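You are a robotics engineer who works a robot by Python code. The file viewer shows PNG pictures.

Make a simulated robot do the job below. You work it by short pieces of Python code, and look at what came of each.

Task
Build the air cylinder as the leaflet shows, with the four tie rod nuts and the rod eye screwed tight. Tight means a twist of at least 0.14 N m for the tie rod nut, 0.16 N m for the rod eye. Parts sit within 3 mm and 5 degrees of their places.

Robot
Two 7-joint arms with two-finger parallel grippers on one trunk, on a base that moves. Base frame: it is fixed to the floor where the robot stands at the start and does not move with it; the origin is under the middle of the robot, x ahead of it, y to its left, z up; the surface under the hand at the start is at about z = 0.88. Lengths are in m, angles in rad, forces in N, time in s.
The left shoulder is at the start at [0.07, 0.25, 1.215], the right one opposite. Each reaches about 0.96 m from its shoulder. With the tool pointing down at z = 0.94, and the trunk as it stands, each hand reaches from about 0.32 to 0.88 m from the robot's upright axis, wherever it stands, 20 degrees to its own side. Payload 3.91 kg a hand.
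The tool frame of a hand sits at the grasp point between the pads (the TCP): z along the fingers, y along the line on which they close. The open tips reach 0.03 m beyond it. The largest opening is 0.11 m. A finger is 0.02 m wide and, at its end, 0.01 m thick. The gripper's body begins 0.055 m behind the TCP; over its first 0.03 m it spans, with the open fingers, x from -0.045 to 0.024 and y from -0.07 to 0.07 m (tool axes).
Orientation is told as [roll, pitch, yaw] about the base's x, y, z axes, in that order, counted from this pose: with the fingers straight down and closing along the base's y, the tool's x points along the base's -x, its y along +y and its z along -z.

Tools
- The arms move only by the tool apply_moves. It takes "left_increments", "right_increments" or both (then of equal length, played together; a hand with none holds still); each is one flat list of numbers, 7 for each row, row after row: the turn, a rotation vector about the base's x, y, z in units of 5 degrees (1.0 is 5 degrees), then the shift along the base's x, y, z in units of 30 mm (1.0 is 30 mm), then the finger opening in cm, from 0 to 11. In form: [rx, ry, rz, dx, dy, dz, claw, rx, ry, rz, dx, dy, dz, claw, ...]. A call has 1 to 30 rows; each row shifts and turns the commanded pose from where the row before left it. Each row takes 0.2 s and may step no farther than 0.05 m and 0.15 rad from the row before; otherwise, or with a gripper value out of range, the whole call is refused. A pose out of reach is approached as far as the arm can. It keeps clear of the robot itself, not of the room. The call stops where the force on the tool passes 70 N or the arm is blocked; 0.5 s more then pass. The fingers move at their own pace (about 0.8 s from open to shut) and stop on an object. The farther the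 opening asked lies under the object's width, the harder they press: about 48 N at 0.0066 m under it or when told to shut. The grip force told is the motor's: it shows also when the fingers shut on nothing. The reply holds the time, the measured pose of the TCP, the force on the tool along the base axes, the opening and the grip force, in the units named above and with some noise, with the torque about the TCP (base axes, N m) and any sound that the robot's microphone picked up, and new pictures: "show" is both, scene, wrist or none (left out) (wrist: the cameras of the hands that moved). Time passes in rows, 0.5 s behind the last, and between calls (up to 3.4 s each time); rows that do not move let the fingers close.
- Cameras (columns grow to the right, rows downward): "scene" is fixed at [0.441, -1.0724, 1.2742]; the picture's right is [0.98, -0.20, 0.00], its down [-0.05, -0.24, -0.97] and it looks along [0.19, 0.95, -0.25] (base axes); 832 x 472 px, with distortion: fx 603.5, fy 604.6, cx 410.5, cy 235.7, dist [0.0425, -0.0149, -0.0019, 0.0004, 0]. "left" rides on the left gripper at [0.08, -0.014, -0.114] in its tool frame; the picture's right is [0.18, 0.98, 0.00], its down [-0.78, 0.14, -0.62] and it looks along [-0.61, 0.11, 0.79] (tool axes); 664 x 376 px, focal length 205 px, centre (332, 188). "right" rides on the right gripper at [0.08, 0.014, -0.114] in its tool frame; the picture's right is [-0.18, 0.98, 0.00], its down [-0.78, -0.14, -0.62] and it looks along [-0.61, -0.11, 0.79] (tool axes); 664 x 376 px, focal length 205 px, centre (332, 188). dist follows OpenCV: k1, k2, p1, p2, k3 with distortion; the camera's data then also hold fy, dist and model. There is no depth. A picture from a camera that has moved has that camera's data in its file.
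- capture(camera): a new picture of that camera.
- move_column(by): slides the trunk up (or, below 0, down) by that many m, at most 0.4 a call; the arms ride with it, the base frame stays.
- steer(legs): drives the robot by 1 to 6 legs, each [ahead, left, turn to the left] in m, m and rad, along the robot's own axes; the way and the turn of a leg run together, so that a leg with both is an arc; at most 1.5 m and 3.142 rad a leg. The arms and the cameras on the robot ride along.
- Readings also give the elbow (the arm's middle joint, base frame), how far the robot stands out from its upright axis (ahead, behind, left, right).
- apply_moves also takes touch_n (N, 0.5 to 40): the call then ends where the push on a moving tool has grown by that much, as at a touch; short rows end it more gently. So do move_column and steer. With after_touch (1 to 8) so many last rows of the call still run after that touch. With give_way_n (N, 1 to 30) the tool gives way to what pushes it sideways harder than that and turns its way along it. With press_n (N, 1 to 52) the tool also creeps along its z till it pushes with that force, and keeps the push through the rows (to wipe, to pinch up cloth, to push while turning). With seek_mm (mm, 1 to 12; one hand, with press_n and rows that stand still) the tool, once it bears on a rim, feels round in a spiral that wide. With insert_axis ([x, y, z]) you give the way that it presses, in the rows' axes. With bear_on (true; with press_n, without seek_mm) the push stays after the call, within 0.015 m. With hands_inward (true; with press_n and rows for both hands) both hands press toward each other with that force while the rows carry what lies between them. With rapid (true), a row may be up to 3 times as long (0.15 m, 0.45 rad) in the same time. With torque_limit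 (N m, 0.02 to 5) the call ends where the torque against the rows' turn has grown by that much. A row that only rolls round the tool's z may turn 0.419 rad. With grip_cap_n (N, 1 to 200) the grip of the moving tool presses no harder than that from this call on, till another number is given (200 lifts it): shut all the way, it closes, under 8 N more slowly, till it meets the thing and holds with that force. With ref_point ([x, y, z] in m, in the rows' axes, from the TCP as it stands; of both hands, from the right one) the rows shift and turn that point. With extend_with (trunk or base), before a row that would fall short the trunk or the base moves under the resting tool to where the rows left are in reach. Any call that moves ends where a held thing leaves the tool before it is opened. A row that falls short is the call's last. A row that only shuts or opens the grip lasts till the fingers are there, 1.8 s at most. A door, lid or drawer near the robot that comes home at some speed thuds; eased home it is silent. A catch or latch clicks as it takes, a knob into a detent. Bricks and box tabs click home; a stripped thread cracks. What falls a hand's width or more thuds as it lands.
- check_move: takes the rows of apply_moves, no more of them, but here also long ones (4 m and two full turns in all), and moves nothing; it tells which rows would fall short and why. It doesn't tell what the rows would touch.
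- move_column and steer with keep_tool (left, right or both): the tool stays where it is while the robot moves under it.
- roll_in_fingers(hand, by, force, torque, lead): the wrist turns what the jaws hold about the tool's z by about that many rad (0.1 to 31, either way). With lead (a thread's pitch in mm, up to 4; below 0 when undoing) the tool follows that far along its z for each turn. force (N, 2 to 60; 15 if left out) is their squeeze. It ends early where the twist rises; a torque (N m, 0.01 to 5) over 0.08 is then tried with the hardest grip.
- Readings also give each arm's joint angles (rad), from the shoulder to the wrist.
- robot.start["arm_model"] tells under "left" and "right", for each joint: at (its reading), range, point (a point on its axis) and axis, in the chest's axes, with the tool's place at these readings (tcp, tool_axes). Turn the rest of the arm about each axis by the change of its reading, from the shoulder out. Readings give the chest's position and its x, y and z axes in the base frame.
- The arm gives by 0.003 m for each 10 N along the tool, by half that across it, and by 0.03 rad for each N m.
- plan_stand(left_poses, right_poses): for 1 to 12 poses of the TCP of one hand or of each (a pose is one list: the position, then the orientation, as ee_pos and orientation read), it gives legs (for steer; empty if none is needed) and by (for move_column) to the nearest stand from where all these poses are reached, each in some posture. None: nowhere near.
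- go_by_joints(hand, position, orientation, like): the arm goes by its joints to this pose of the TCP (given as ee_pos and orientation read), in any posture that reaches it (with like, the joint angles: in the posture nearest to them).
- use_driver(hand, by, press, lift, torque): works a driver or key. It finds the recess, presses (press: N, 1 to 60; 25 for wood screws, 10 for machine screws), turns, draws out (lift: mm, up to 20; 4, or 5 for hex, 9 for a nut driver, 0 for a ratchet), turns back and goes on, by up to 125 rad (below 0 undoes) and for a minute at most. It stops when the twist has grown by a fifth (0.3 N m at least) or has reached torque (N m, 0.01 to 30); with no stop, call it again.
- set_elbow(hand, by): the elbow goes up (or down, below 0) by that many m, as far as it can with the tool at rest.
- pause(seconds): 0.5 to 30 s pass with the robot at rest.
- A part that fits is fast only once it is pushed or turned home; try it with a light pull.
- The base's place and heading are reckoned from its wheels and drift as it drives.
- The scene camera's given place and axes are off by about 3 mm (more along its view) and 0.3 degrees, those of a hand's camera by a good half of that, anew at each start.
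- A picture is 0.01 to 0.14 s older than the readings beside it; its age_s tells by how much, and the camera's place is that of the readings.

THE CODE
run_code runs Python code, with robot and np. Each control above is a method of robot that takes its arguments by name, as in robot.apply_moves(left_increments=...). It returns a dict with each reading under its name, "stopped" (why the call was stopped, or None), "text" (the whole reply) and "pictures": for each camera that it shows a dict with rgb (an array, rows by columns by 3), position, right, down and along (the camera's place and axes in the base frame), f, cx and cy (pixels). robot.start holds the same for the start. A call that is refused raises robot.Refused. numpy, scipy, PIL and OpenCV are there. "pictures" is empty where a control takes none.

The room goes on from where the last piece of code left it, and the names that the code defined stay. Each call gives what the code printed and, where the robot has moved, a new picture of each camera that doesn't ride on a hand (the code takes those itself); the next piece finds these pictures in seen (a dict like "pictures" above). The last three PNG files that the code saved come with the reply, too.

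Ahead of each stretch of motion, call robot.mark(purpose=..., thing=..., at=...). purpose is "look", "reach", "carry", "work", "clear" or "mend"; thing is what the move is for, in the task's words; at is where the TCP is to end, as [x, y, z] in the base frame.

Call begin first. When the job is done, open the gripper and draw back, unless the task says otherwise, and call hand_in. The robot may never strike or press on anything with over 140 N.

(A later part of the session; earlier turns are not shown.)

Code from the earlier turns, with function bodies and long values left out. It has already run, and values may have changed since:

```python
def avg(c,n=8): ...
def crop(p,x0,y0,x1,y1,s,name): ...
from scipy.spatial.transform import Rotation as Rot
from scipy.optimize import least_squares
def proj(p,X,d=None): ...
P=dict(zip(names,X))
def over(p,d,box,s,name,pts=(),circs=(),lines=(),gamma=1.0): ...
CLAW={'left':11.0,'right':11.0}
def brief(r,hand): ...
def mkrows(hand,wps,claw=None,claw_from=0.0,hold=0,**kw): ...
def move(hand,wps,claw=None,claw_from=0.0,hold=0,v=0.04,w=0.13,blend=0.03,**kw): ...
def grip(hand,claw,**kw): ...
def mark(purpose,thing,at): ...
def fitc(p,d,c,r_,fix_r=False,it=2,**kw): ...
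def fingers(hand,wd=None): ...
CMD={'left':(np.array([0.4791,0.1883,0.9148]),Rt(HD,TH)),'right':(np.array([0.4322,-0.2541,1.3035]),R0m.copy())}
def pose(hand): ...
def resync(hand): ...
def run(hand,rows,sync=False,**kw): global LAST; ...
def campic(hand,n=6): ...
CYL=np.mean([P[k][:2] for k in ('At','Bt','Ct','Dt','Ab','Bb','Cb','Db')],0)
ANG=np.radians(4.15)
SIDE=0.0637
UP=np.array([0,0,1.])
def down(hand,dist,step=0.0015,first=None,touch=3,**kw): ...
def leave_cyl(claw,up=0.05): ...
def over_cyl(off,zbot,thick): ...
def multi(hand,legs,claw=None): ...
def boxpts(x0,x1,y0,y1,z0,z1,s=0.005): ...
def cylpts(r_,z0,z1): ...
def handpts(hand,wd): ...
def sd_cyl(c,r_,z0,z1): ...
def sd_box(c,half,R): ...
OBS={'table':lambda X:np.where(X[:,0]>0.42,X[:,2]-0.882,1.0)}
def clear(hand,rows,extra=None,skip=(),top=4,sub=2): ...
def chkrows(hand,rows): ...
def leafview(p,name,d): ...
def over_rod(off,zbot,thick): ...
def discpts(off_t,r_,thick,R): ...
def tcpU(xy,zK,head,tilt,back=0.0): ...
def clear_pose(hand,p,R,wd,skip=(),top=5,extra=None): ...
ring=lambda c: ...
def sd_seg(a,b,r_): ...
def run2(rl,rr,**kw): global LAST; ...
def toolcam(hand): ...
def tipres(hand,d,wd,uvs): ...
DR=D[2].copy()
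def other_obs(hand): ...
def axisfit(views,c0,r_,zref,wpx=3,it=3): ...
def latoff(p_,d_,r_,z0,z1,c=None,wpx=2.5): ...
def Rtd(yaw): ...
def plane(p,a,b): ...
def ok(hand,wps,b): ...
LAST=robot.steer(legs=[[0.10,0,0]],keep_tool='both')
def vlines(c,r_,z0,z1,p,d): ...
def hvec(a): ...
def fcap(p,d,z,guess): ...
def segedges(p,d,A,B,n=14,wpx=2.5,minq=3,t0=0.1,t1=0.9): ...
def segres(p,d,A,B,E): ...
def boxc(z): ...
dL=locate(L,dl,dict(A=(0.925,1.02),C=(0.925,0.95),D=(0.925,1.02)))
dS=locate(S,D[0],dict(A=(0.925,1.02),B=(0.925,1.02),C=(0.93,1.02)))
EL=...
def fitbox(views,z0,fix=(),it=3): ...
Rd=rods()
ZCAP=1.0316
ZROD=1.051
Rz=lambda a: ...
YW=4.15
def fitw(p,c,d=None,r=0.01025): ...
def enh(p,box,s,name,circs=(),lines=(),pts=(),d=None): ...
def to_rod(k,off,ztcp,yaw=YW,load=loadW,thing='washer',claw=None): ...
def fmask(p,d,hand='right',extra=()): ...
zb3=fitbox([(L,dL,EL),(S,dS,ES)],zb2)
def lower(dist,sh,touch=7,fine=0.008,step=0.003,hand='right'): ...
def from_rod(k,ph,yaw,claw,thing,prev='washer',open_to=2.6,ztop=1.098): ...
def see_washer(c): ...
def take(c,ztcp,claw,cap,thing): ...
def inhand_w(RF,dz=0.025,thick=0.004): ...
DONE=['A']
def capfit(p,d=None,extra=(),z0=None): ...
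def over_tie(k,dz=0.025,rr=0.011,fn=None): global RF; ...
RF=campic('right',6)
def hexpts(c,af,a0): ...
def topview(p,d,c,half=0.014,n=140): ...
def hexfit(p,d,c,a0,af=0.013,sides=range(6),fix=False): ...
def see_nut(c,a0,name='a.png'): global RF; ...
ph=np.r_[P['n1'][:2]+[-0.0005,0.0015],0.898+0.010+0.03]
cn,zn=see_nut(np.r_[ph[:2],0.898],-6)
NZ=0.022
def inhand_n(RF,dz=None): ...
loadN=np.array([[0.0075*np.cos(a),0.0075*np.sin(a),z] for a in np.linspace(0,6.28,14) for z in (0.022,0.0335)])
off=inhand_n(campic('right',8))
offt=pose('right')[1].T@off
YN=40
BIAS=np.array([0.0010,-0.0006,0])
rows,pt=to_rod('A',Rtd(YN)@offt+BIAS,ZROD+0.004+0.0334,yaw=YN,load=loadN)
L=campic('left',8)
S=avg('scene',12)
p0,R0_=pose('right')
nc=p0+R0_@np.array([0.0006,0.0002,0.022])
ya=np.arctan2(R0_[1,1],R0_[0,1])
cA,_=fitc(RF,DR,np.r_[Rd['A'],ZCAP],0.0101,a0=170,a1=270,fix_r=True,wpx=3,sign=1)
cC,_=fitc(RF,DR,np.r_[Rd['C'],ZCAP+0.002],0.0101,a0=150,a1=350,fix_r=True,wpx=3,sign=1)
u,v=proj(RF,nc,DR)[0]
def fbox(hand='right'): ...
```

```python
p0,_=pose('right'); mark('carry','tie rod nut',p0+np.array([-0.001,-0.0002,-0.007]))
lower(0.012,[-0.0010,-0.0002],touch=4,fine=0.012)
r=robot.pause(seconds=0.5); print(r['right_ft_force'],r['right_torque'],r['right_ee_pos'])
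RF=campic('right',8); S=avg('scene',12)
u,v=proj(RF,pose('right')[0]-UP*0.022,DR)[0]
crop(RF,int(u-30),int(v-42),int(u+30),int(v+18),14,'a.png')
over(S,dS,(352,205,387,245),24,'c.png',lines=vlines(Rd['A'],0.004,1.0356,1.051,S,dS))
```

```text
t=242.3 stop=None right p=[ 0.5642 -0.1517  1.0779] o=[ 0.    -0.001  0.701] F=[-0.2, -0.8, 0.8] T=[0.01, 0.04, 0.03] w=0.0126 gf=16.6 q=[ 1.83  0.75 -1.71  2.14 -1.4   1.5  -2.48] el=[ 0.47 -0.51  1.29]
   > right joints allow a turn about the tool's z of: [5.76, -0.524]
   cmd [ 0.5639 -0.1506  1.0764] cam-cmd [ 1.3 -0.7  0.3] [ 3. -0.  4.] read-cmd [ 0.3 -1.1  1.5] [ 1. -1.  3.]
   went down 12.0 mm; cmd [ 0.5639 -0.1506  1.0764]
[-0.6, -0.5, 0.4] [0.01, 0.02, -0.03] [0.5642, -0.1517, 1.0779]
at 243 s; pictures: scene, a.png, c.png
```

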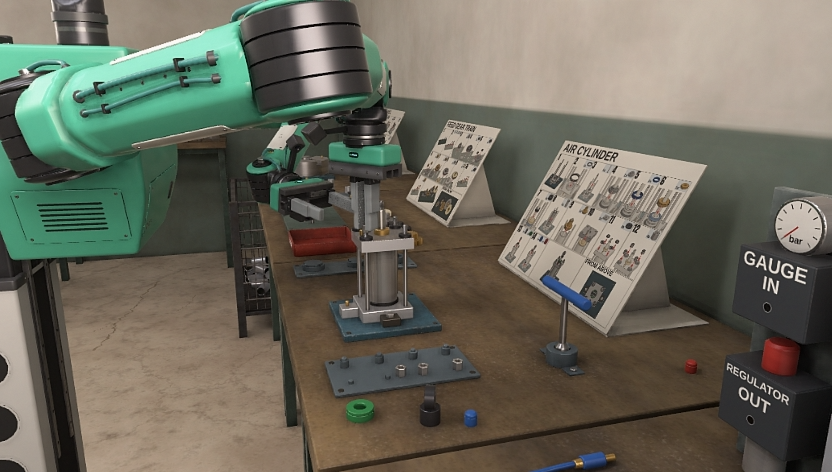

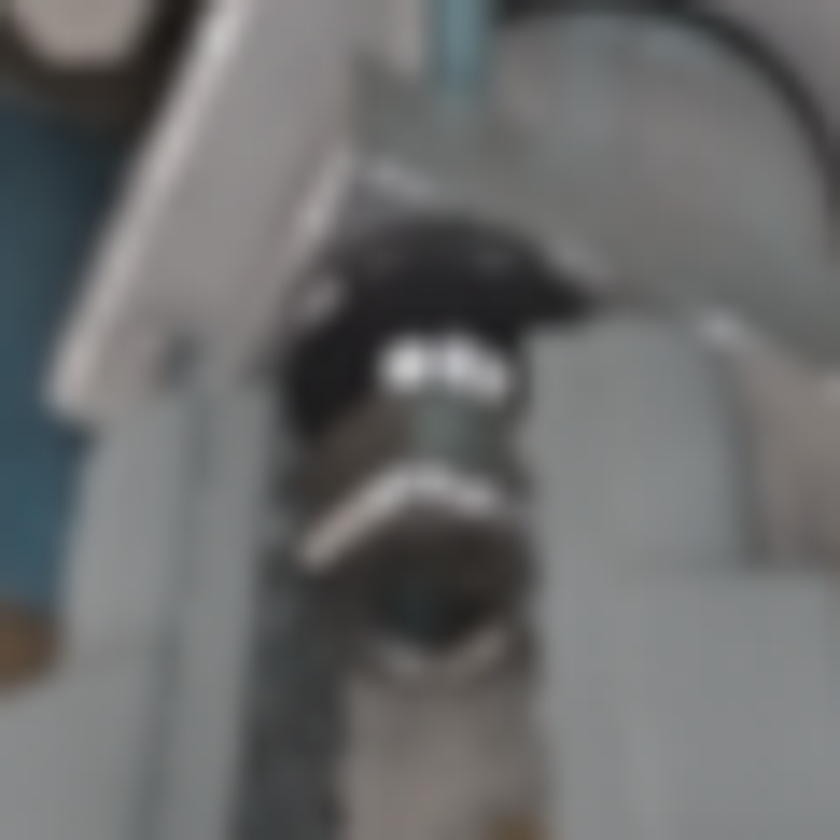

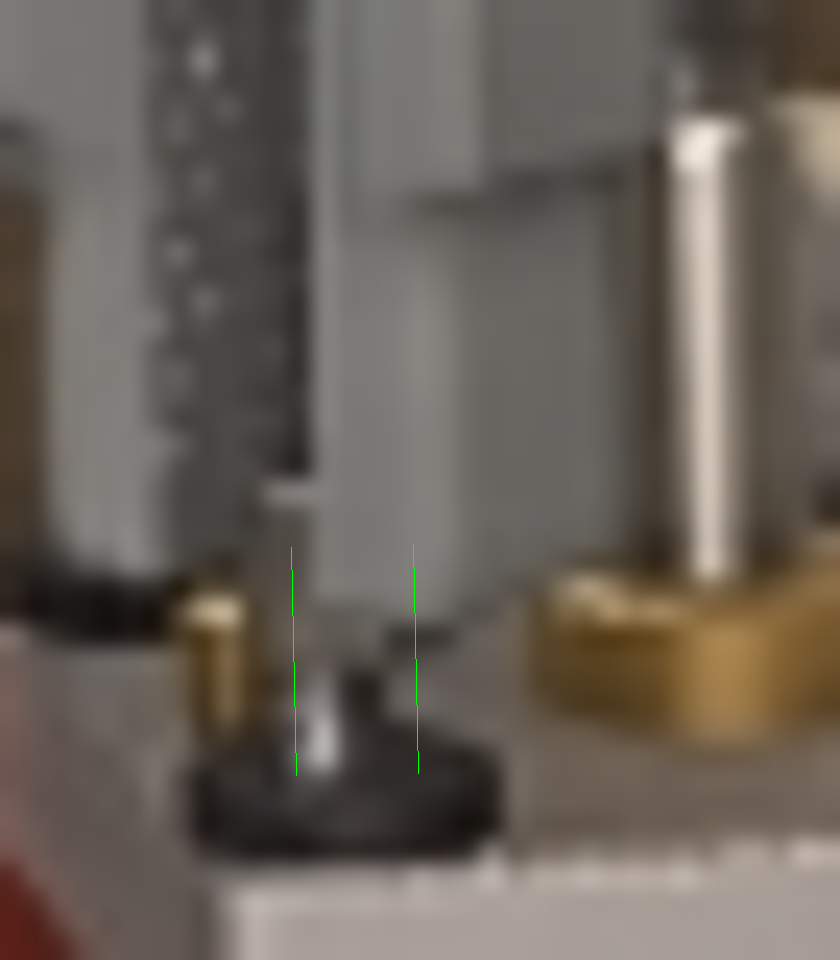

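```python
p0,_=pose('right'); mark('carry','tie rod nut',p0-UP*0.004)
lower(0.008,[0,0],touch=3,fine=0.008)
RF=campic('right',8); S=avg('scene',12); L=campic('left',8)
u,v=proj(RF,pose('right')[0]-UP*0.022,DR)[0]
crop(RF,int(u-30),int(v-42),int(u+30),int(v+18),14,'a.png')
over(S,dS,(352,205,387,245),24,'c.png',lines=vlines(Rd['A'],0.004,1.0356,1.051,S,dS))
```

```text
t=244.1 stop=stopped in row 4 (right hand): the force on the tool changed by as much as was asked; the commanded pose now lies on the row's line, as far along as the tool got right p=[ 0.5641 -0.1514  1.0743] o=[ 0.    -0.001  0.703] F=[0.0, 0.2, 0.1] T=[-0.01, 0.02, 0.01] w=0.0126 gf=16.8 q=[ 1.82  0.75 -1.72  2.14 -1.4   1.49 -2.48] el=[ 0.47 -0.51  1.29]
   > right joints allow a turn about the tool's z of: [5.76, -0.524]
   > stopped in row 4 (right hand): the force on the tool changed by as much as was asked; the commanded pose now lies on the row's line, as far along as the tool got
   cmd [ 0.5639 -0.1506  1.0684] cam-cmd [1.2 0.2 5.5] [ 4. -1.  4.] read-cmd [ 0.2 -0.8  5.9] [ 1. -1.  5.]
   resynced [ 0.5646 -0.1509  1.0741]
   went down 2.3 mm; cmd [ 0.5639 -0.1506  1.0741]
at 244 s; pictures: scene, a.png, c.png
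```

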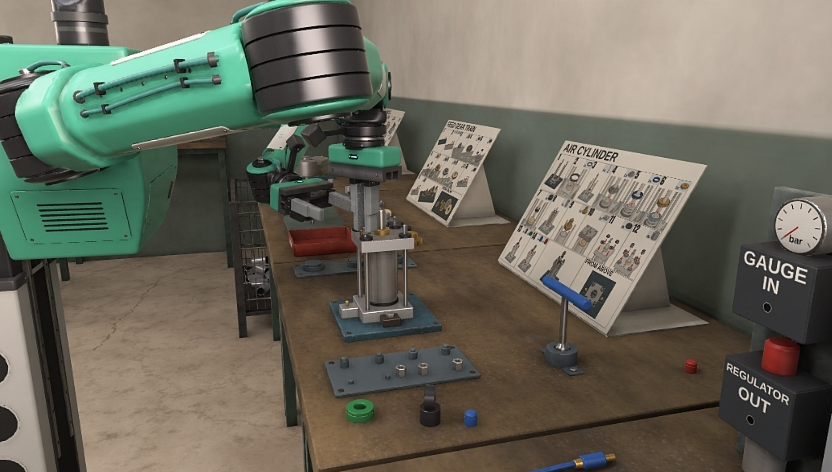

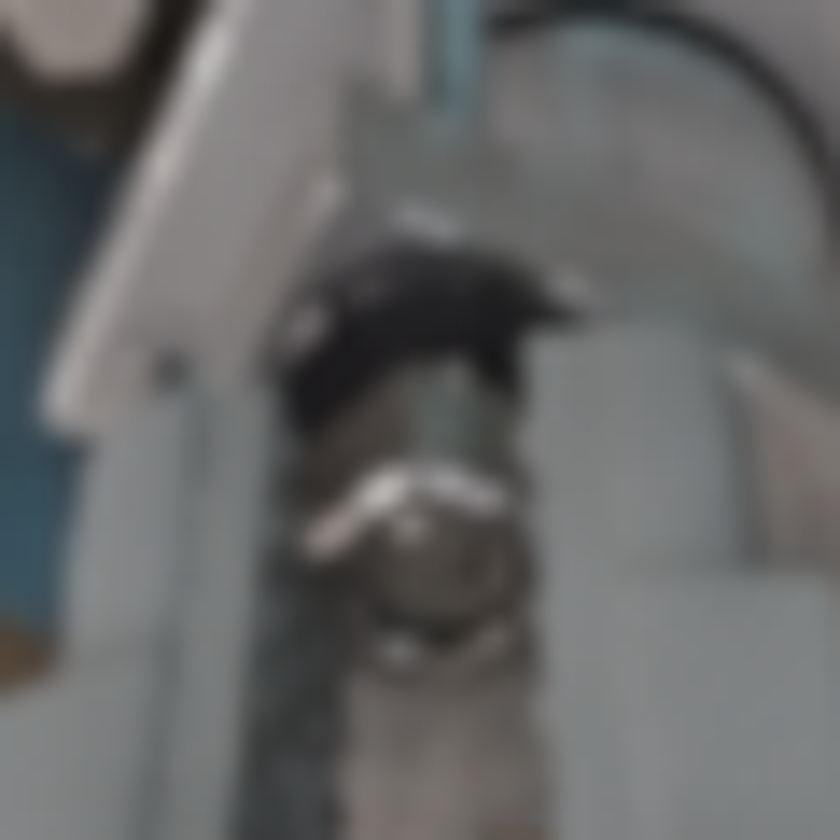

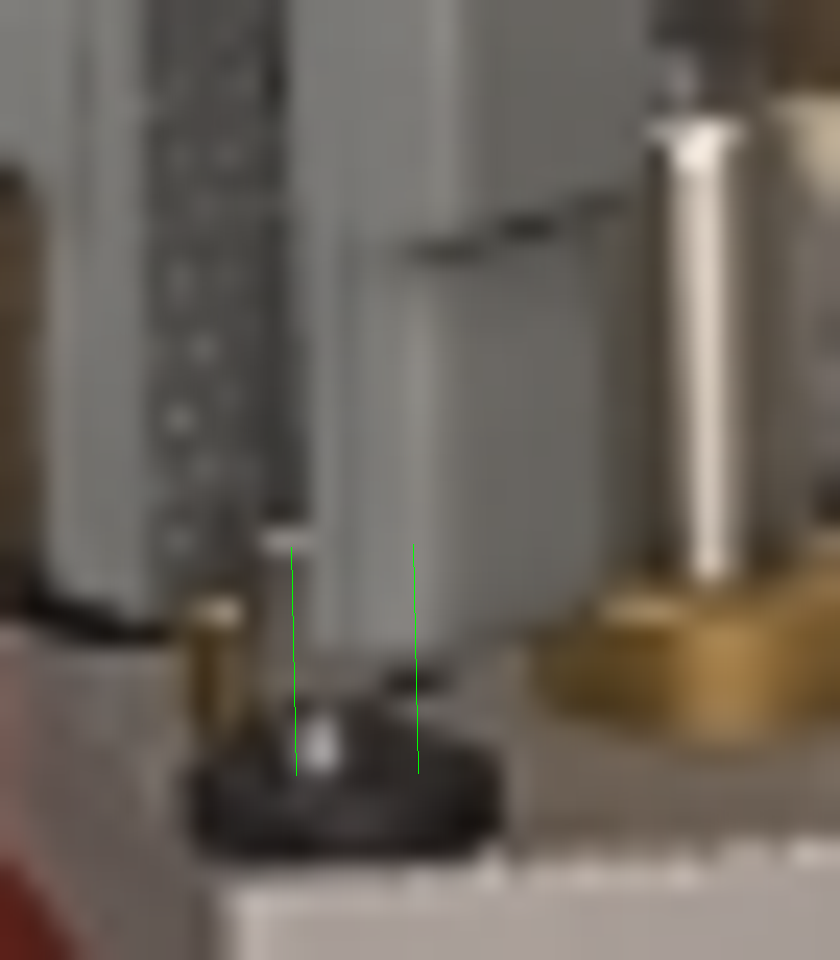

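```python
S_a=S
p0,R0_=pose('right'); mark('work','tie rod nut',p0-UP*0.0025)
def roll(by,force=15,torque=0.25,lead=1.25,cap=None):
    global LAST
    LAST=robot.roll_in_fingers(hand='right',by=by,force=force,torque=torque,lead=lead)
    brief(LAST,'right'); print({k:v for k,v in LAST.items() if not k.startswith(('left_','right_','chest','text','pictures','trunk','robot','stands'))})
    resync('right'); CLAW['right']=round(LAST['right_grip_width']*100,2); print(CMD['right'][0],CLAW)
run('right',np.array([[0,0,0,0,0,-0.001/0.03,CLAW['right']]]),grip_cap_n=200) if False else None
roll(12.5)
RF=campic('right',8); S=avg('scene',12); L=campic('left',8)
u,v=proj(RF,pose('right')[0]-UP*0.022,DR)[0]
crop(RF,int(u-30),int(v-42),int(u+30),int(v+18),14,'a.png')
over(L,dL,(350,75,410,135),15,'b.png',circs=[(np.r_[Rd['A'],1.051],0.004)])
over(S,dS,(352,205,387,245),24,'c.png',lines=vlines(Rd['A'],0.004,1.0356,1.051,S,dS))
```

```text
t=279.6 stop=None right p=[ 0.5658 -0.1504  1.0733] o=[ 0.001 -0.006 -2.39 ] F=[0.3, -0.2, -0.1] T=[-0.01, -0.01, 0.0] w=0.0204 gf=0.1 q=[ 1.5   0.74 -1.35  2.13 -1.52  1.75  0.65] el=[ 0.48 -0.51  1.2 ]
   > fingers rolled: 12.497
   > strokes: 5
{'stopped': None, 'time_s': 279.6, 'fingers rolled': 12.497, 'strokes': 5}
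[ 0.5654 -0.1503  1.0728] {'left': 7.0, 'right': 2.04}
at 280 s; pictures: scene, a.png, b.png, c.png
```

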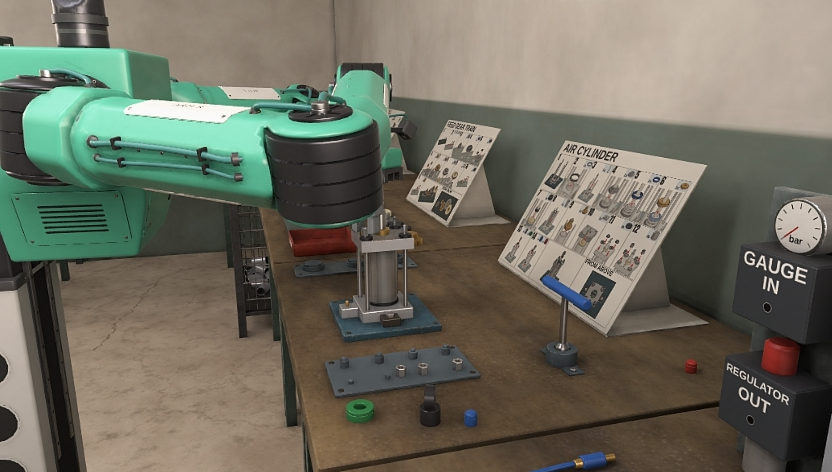

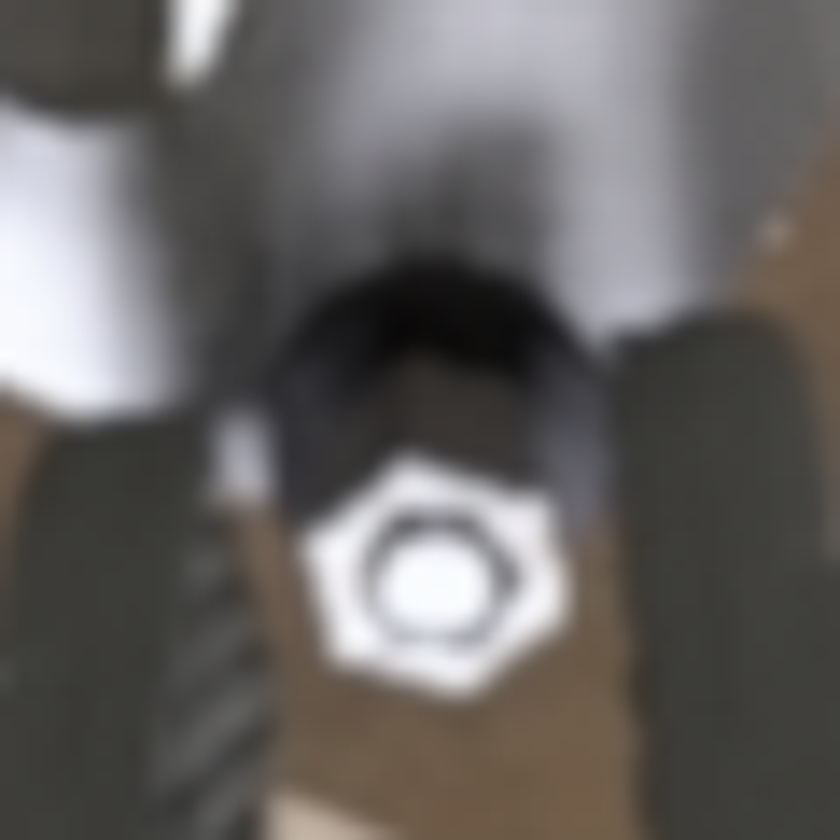

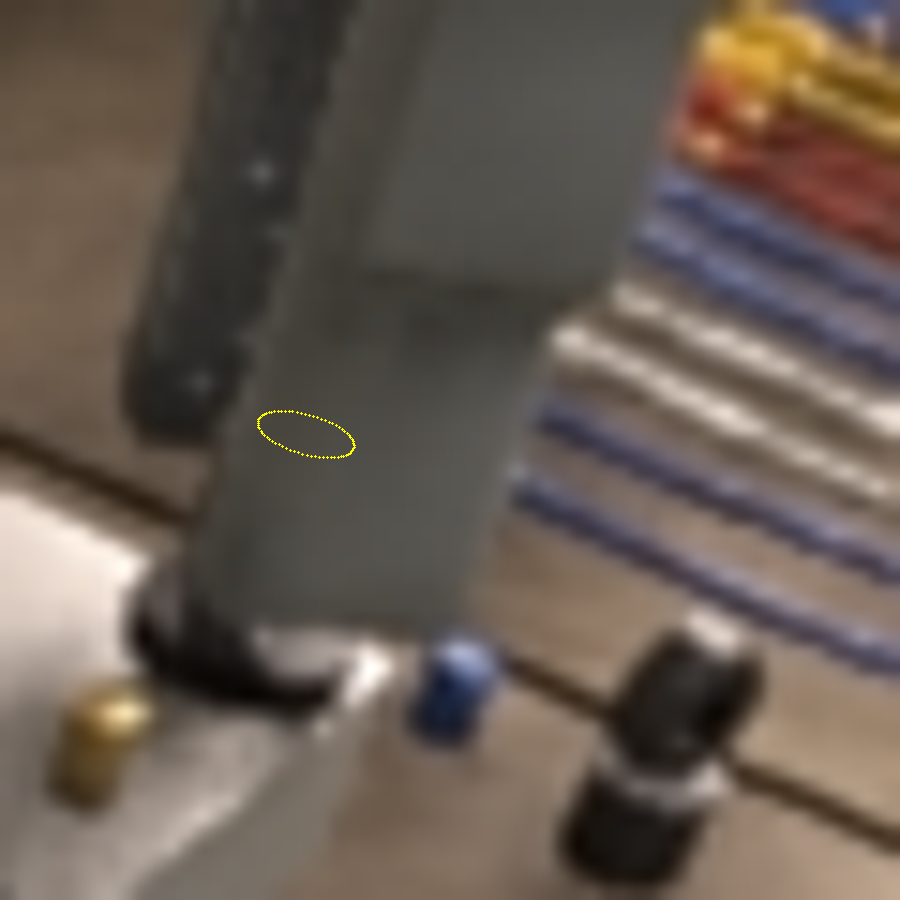

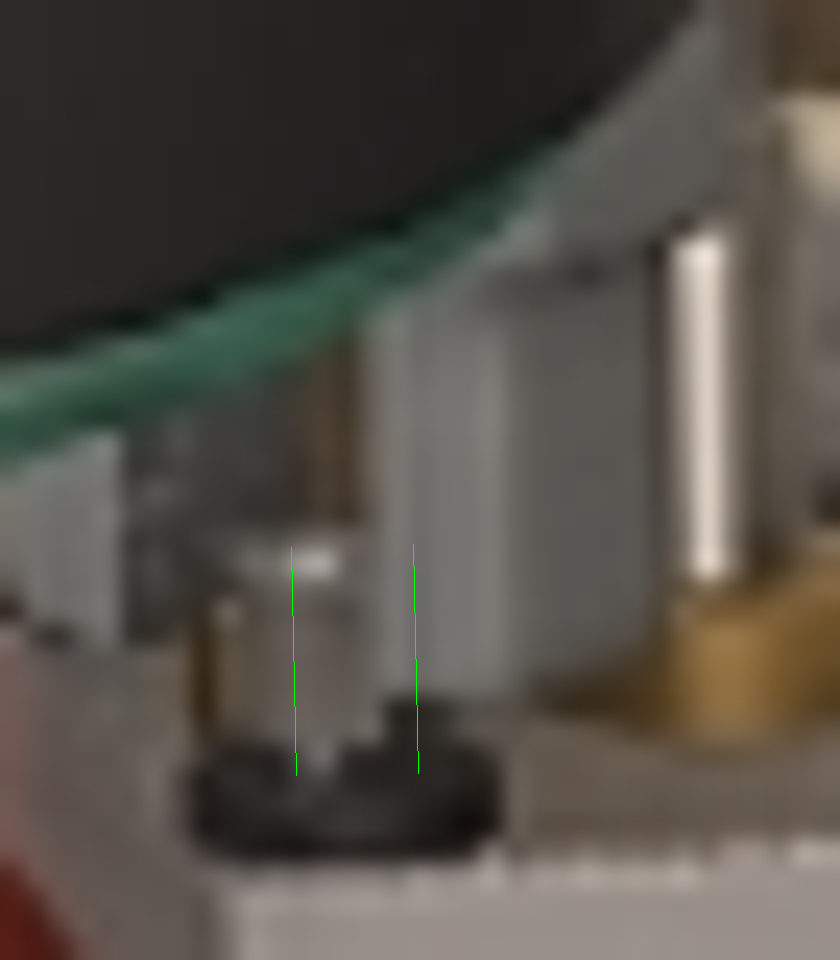

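```python
p0,R0_=pose('right'); mark('work','tie rod nut',p0-UP*0.002)
roll(20)
print(LAST['text'][-400:])
RF=campic('right',8); S=avg('scene',12); L=campic('left',8)
u,v=proj(RF,pose('right')[0]-UP*0.022,DR)[0]
crop(RF,int(u-30),int(v-42),int(u+30),int(v+18),14,'a.png')
over(L,dL,(350,75,410,135),15,'b.png')
over(S,dS,(352,205,387,245),24,'c.png',lines=vlines(Rd['A'],0.004,1.0356,1.051,S,dS))
```

```text
t=346.2 stop=the twist at the wrist rose to the torque asked for right p=[ 0.5645 -0.1512  1.0691] o=[-0.002 -0.02  -2.949] F=[-0.6, 0.4, 0.2] T=[0.0, -0.01, -0.03] w=0.0211 gf=0.1 q=[ 1.3   0.68 -1.12  2.13 -1.59  1.92  1.2 ] el=[ 0.48 -0.49  1.14]
   > fingers rolled: 16.232
   > strokes: 9
   > stopped: the twist at the wrist rose to the torque asked for
{'stopped': 'the twist at the wrist rose to the torque asked for', 'time_s': 346.2, 'fingers rolled': 16.232, 'strokes': 9}
[ 0.5651 -0.1505  1.0683] {'left': 7.0, 'right': 2.11}
1.922, 1.201]
right_elbow: [0.4816, -0.4898, 1.1359]
trunk travel left (down, up): [-0.649, 0.291]
robot x, y, heading: [0.0971, -0.0026, -0.003]
stands out: [0.575, 0.29, 0.569, 0.569]
chest position: [0.1042, -0.0011, 1.2142]
chest axes: [[1.0, 0.0, -0.0036], [0.0, 1.0, 0.0001], [0.0036, -0.0001, 1.0]]
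fingers rolled: 16.232
strokes: 9
stopped: the twist at the wrist rose to the torque asked for
at 346 s; pictures: scene, a.png, b.png, c.png
```

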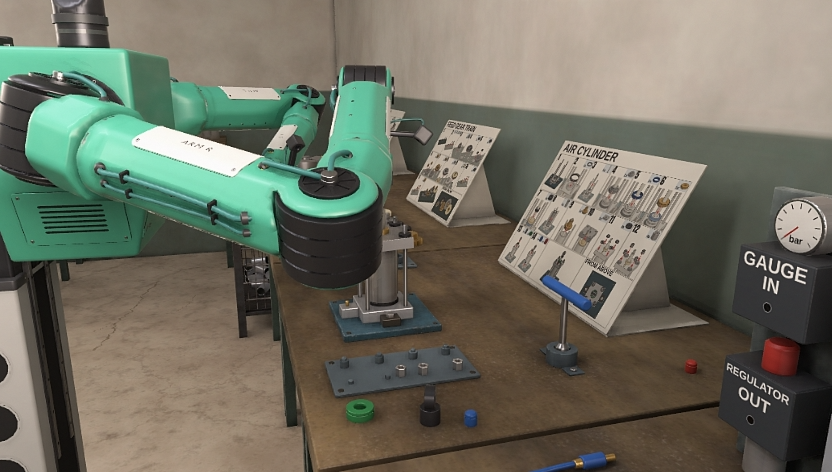

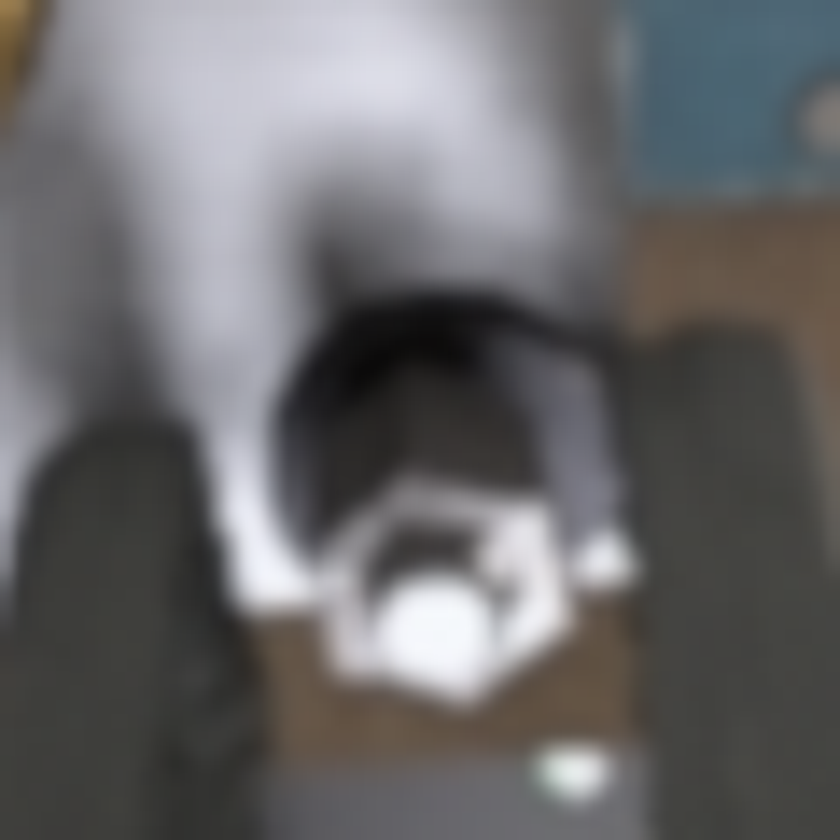

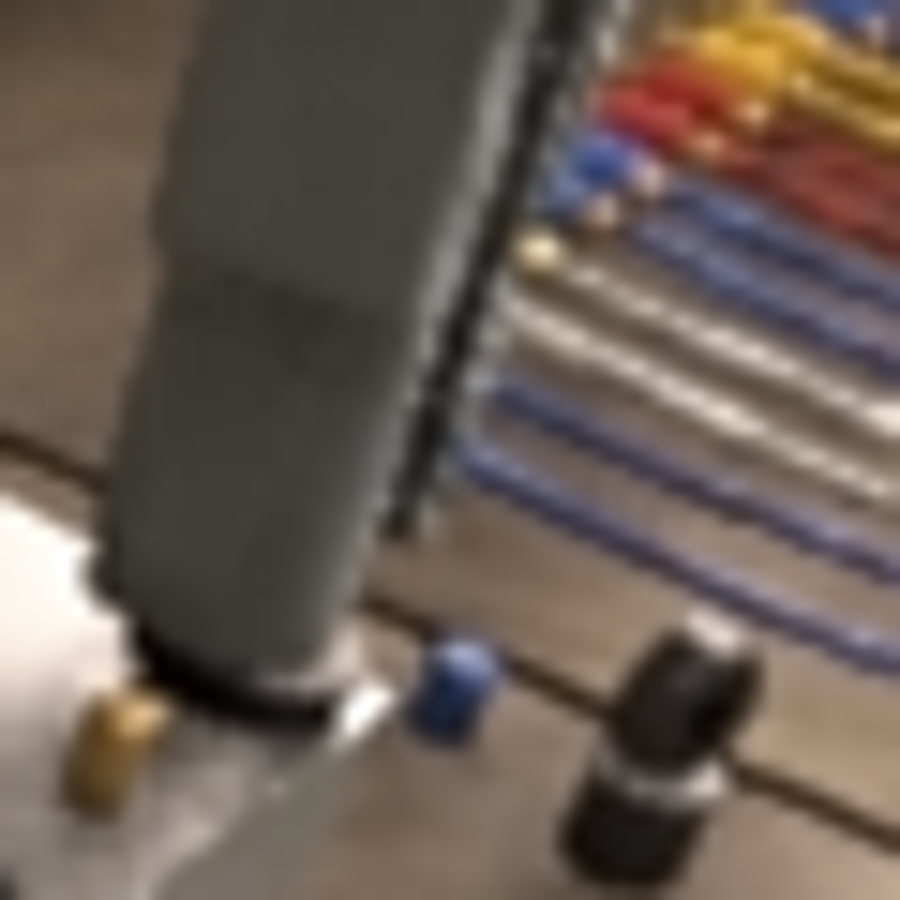

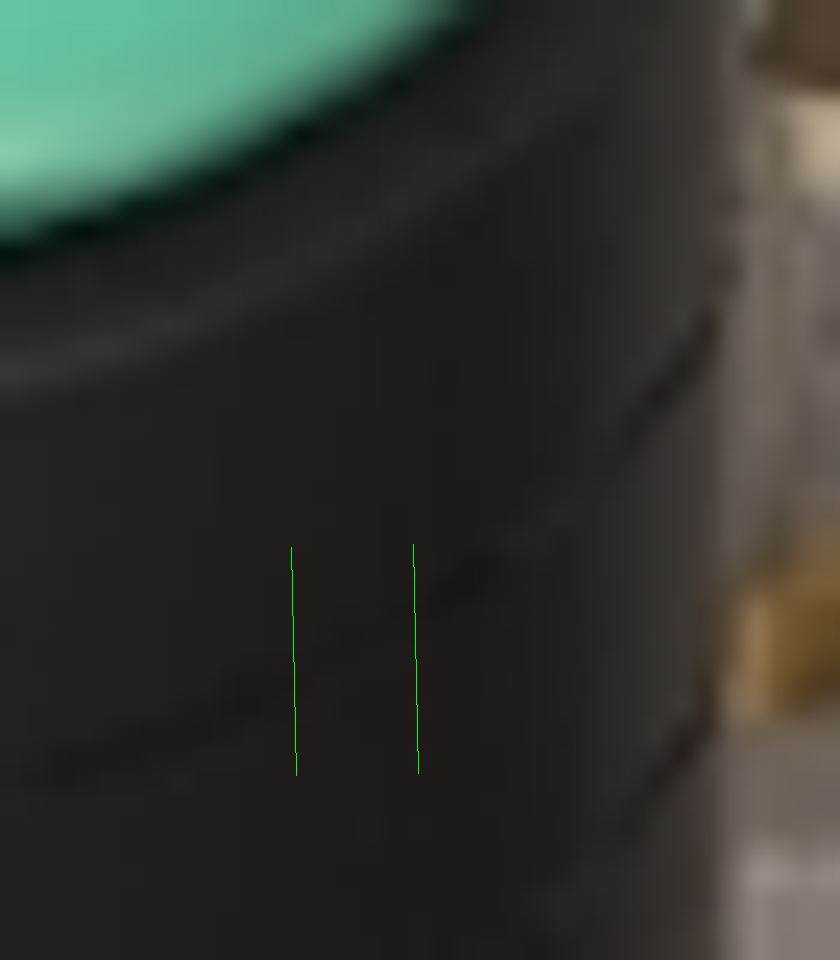

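```python
def yaw_of(R): return np.degrees(np.arctan2(-R[1,0],-R[0,0]))
def from_nut(k,ph,yaw,claw,thing,y0=None,ztop=1.100,prev='tie rod nut'):
    p0,R0_=pose('right'); y0=yaw_of(R0_) if y0 is None else y0
    if y0>70: y0-=360
    pts=[np.r_[p0[:2],ztop+0.004]]
    if k in 'CD':
        sx=-1 if k=='C' else 1; pts.append(np.array([p0[0]+sx*0.012,-0.15,ztop+0.018]))
    pts+=[np.array([0.6*p0[0]+0.4*ph[0],-0.24,ztop-0.005]),ph+UP*0.05,ph]
    d=np.r_[0,np.cumsum([np.linalg.norm(b-a) for a,b in zip([p0]+pts[:-1],pts)])]
    fr=np.clip((d[1:]-d[1]*0.6)/(d[-2]-d[1]*0.6),0,1)
    wps=[(q,Rtd(y0+(yaw-y0)*f)) for q,f in zip(pts,fr)]
    rows=mkrows('right',wps,claw=claw,claw_from=0.4,v=0.038,w=0.142,blend=0.02); clear('right',rows,skip=('frontcap','tie'+k))
    return rows
ph=np.r_[P['n4'][:2]+[-0.0005,0.0018],0.938]
rows=from_nut('A',ph,-63,2.4,'tie rod nut'); chkrows('right',rows)
mark('reach','tie rod nut',ph); run('right',rows)
cn,zn=see_nut(np.r_[ph[:2],0.898],-3)
L=campic('left',8); L18=L; crop(L,280,60,420,150,7,'b.png')
zb4=fitbox([(L,dL,EL)],zb3,fix=(4,5))
```

```text
clearance: [(('tip', 'port2'), np.float64(8.0), 0), (('tip', 'n4'), np.float64(11.1), 16), (('tip', 'gland'), np.float64(15.0), 0), (('finger', 'rod'), np.float64(17.9), 0)] of 17
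every row is in reach
t=350.1 stop=None right p=[ 0.6634 -0.3308  0.9384] o=[ 0.001  0.005 -1.104] F=[0.4, -0.4, 0.2] T=[0.0, -0.02, -0.04] w=0.024 gf=0.0 q=[ 1.29  1.02 -1.42  1.82 -1.74  1.51 -1.24] el=[ 0.39 -0.58  1.15]
   > right joints allow a turn about the tool's z of: [4.189, -1.745]
   cmd [ 0.6643 -0.3306  0.938 ] cam-cmd [-0.7  0.7 -1.4] [ 2.  1. -3.] read-cmd [-0.9 -0.2  0.4] [ 5.  1. -4.]
fit [ 0.6656 -0.3313  0.898 ] dia 7.6 n 48 med res mm 0.085
hex [ 0.6655 -0.3314] ang 94.1 af 12.91
box off mm [  3.62 -11.16] top 1.0254 yaw-ANG deg -1.94 size [85.06 17.67] [[-0.34, -0.11, 0.09, -0.5, -1.11, 1.04, 0.23, None, -0.5, 0.1, -0.1]]
at 350 s; pictures: scene, a.png, b.png
```

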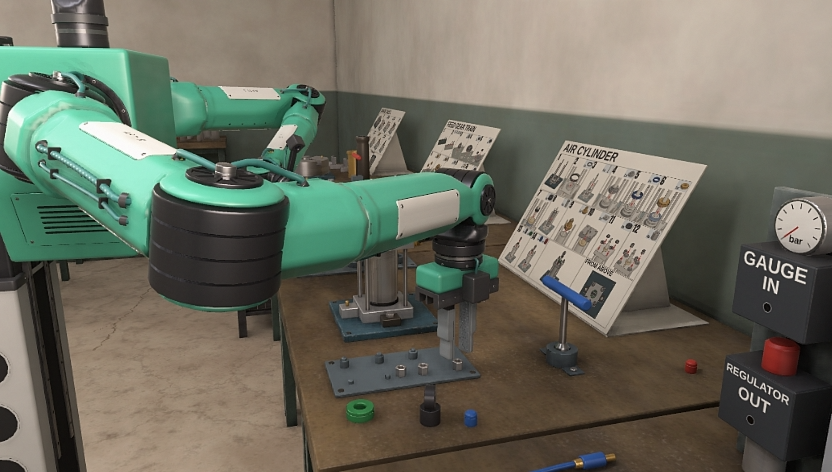

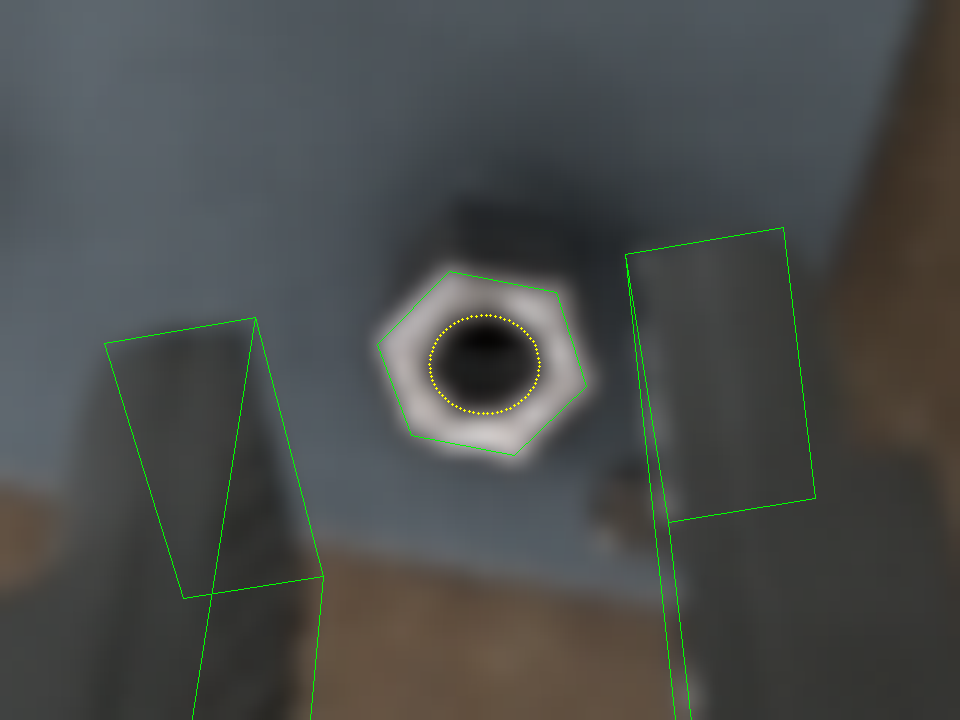

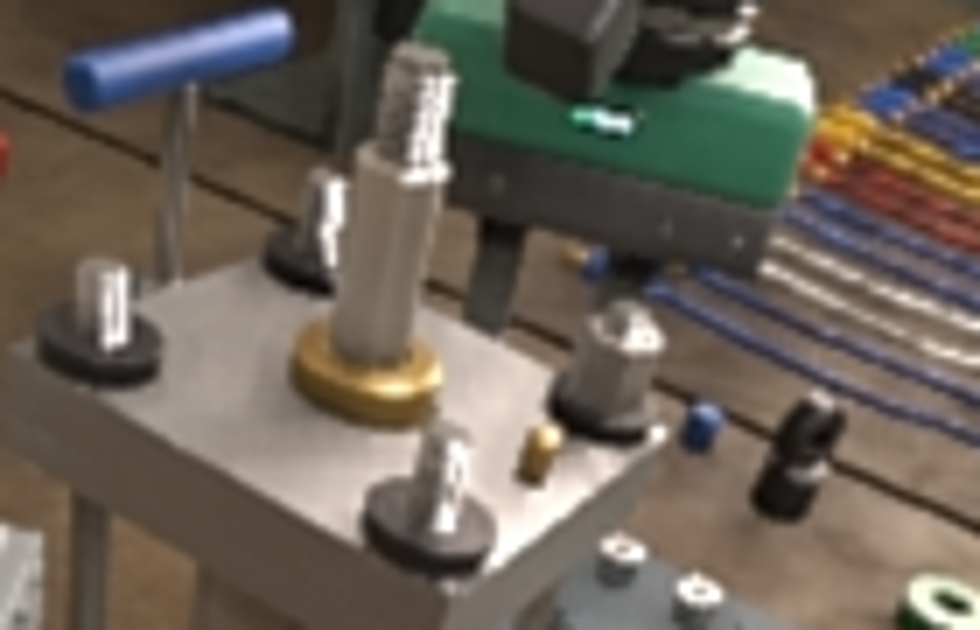

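```python
def boxc6(z,s=0.0851,h=0.0177):
    R=Rot.from_rotvec([z[4],z[5],0]).as_matrix()@Rz(z[3]); o={}
    for k,(a,b) in dict(A=(-1,-1),B=(1,-1),C=(-1,1),D=(1,1)).items():
        o[k+'t']=z[:3]+R@np.array([a*s/2,b*s/2,0]); o[k+'b']=z[:3]+R@np.array([a*s/2,b*s/2,-h]); o[k]=z[:3]+R@np.array([a*SIDE/2,b*SIDE/2,0])
    return o
EL2=[('Ct','At',.3,.65),('Ct','Cb',.2,.8),('Cb','Ab',.1,.9),('Ct','Dt',.3,.7),('Cb','Db',.05,.95),('Dt','Db',.2,.8),('At','Ab',.2,.8),('At','Bt',.3,.55),('Dt','Bt',.3,.65)]
def tiltfit(p,d,z0,ed=EL2,name='a.png'):
    z=np.array(z0,float)
    for i in range(4):
        o=boxc6(z); EE=[segedges(p,d,o[a],o[b],t0=t0,t1=t1,n=10,wpx=2.0 if i==0 else 1.3,minq=1.5) for a,b,t0,t1 in ed]
        def f(q):
            o=boxc6(q); mid=(o['At']+o['Db'])/2
            return np.concatenate([segres(p,d,o[a],o[b],E)/0.25 for (a,b,_,_),E in zip(ed,EE)]+[(mid[:2]-CYL-[0,0.0003])/0.0002,[(q[3]-ANG+0.003)/0.003]])
        z=least_squares(f,z,loss='soft_l1',x_scale=1e-3).x
    o=boxc6(z); print('tilt deg',np.degrees(z[4:]).round(2),'heights mm',{k:round((o[k][2]-ZCAP)*1000,2) for k in 'ABCD'},'centre',round((z[2]-ZCAP)*1000,2),[round(float(np.median(segres(p,d,o[a],o[b],E))),2) if len(E) else None for (a,b,_,_),E in zip(ed,EE)])
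    if name: over(p,d,(275,60,420,170),7,name,lines=[[o[a],o[b]] for a,b,_,_ in ed])
    return z
ax=np.array([np.sin(ANG+np.pi/4),-np.cos(ANG+np.pi/4)])
zt=tiltfit(L18,dL,np.r_[CYL,ZCAP+0.0015,ANG,ax*0.055])
```

```text
tilt deg [ 2.88 -2.89] heights mm {'A': np.float64(-2.34), 'B': np.float64(1.09), 'C': np.float64(0.61), 'D': np.float64(4.04)} centre 0.85 [-0.1, -0.0, 0.0, -0.01, -0.01, -0.25, -0.18, -0.0, -0.1]
at 350 s; pictures: a.png
```

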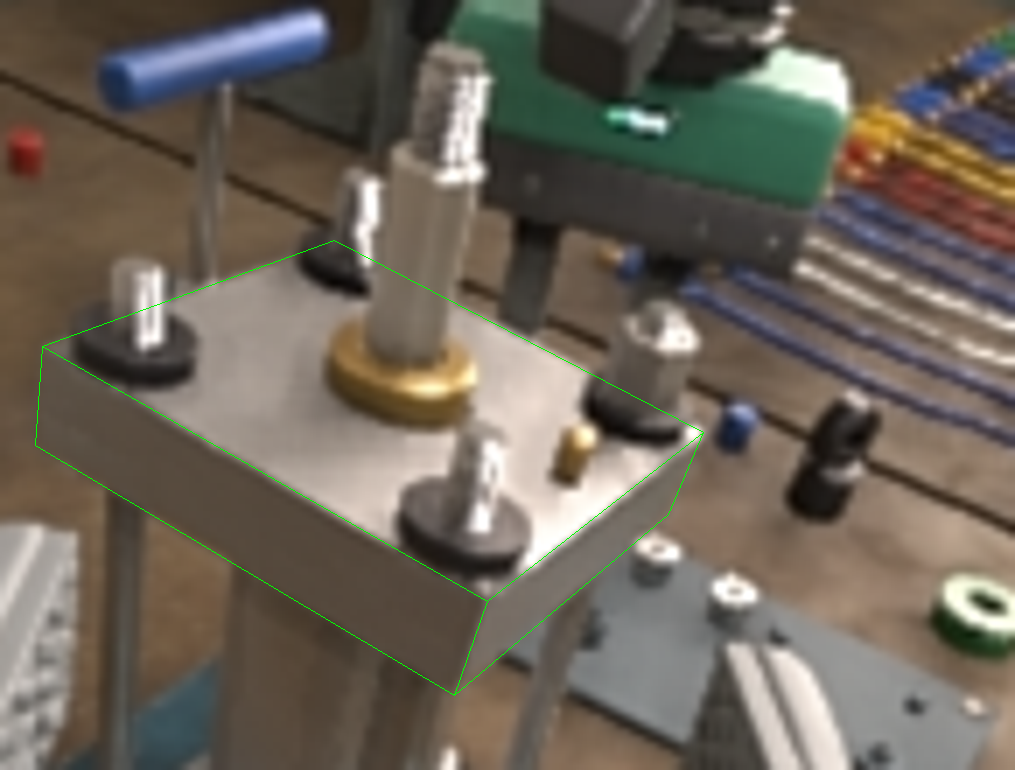

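```python
def take_n(c,yaw,ztcp=0.9200):
    p0,_=pose('right'); R=Rtd(yaw); pg=np.r_[c[:2],ztcp]+R[:,0]*0.0006-R[:,1]*0.0002; mark('reach','tie rod nut',pg)
    move('right',[(np.r_[pg[:2],p0[2]-0.006],R),(pg,None)],v=0.012,blend=0.004)
    grip('right',0.4,grip_cap_n=20)
def nutview(k,zw=1.0356,name='a.png'):
    global RF
    RF=campic('right',10); p0,R0_=pose('right'); ya=np.arctan2(R0_[1,1],R0_[0,1])
    nc=p0+R0_@np.array([0.0003,0.0002,0.022]); hp=hexpts(nc,0.013,ya)
    # the two near top edges give the nut's place along the fingers
    idx=sorted(range(6),key=lambda i:-((hp[i]+hp[i+1])/2-nc)@R0_[:,0])[:2]
    u,v=proj(RF,nc,DR)[0]
    enh(RF,(u-24,v-42,u+24,v+18),16,name,circs=[(nc,0.004),(np.r_[nc[:2],zw],0.004),(np.r_[nc[:2],zw-0.004],0.0101)],lines=[hp]+vlines(nc,0.004,zw,1.051,RF,DR))
    print('lateral (+ = rod left of the nut in the picture)',latoff(RF,DR,0.004,zw+0.001,zw+0.007,c=nc[:2],wpx=3)); return nc
take_n(cn,-56); OBS.pop('n4')
rows,pt=to_rod('D',np.array([0.0008,-0.0007,0]),ZROD+0.004+0.0334,yaw=YW,load=loadN)
mark('carry','tie rod nut',pt); run('right',rows)
nc=nutview('D',1.0396)
L=campic('left',8); S=avg('scene',12); p0,R0_=pose('right'); ya=np.arctan2(R0_[1,1],R0_[0,1])
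over(L,dL,(270,60,330,125),14,'b.png',lines=fbox()+[hexpts(nc-UP*0.0114,0.013,ya)]+vlines(nc,0.004,1.04,1.051,L,dL))
over(S,dS,(378,195,413,235),24,'c.png',lines=[hexpts(nc-UP*0.0114,0.013,ya)]+vlines(nc,0.004,1.04,1.051,S,dS)+fbox()[:2])
```

```text
t=351.4 stop=None right p=[ 0.6633 -0.3319  0.9203] o=[ 0.     0.008 -0.983] F=[0.3, -0.6, -0.6] T=[0.02, -0.01, -0.01] w=0.024 gf=0.1 q=[ 1.26  1.01 -1.44  1.8  -1.75  1.48 -1.37] el=[ 0.39 -0.58  1.14]
   > right joints allow a turn about the tool's z of: [4.363, -1.571]
   cmd [ 0.6651 -0.3309  0.92  ] cam-cmd [-1.4 -0.3 -0.1] [ 3.  3. -5.] read-cmd [-1.8 -1.   0.3] [ 7.  4. -6.]
t=352.7 stop=None right p=[ 0.6629 -0.3317  0.9202] o=[-0.003  0.001 -0.981] F=[0.9, 0.1, 0.7] T=[0.0, 0.01, 0.05] w=0.0122 gf=17.6 q=[ 1.26  1.01 -1.44  1.81 -1.76  1.49 -1.37] el=[ 0.39 -0.58  1.15]
   > right joints allow a turn about the tool's z of: [4.363, -1.571]
   cmd [ 0.6651 -0.3309  0.92  ] cam-cmd [-0.8 -0.5 -0.8] [-3.  4. -4.] read-cmd [-2.2 -0.8  0.2] [-1.  3. -4.]
clearance: [(('load', 'tieD'), np.float64(4.6), 15), (('tip', 'tieD'), np.float64(7.8), 15), (('tip', 'rod'), np.float64(14.7), 13), (('finger', 'rod'), np.float64(14.9), 15)] of 16
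t=356.3 stop=None right p=[ 0.6214 -0.084   1.09  ] o=[-0.001  0.003  0.068] F=[0.2, -0.1, 0.5] T=[-0.03, 0.02, 0.0] w=0.0121 gf=16.9 q=[ 1.6   0.54 -1.43  1.89 -1.5   1.71 -1.85] el=[ 0.52 -0.44  1.23]
   > right joints allow a turn about the tool's z of: [4.887, -1.047]
   cmd [ 0.6232 -0.0822  1.0884] cam-cmd [-0.7 -0.3 -0.2] [ 2.  2. -3.] read-cmd [-1.8 -1.8  1.6] [-1.  3. -4.]
lateral (+ = rod left of the nut in the picture) (np.float64(-0.76), np.float64(6.9), 16)
at 356 s; pictures: scene, a.png, b.png, c.png
```

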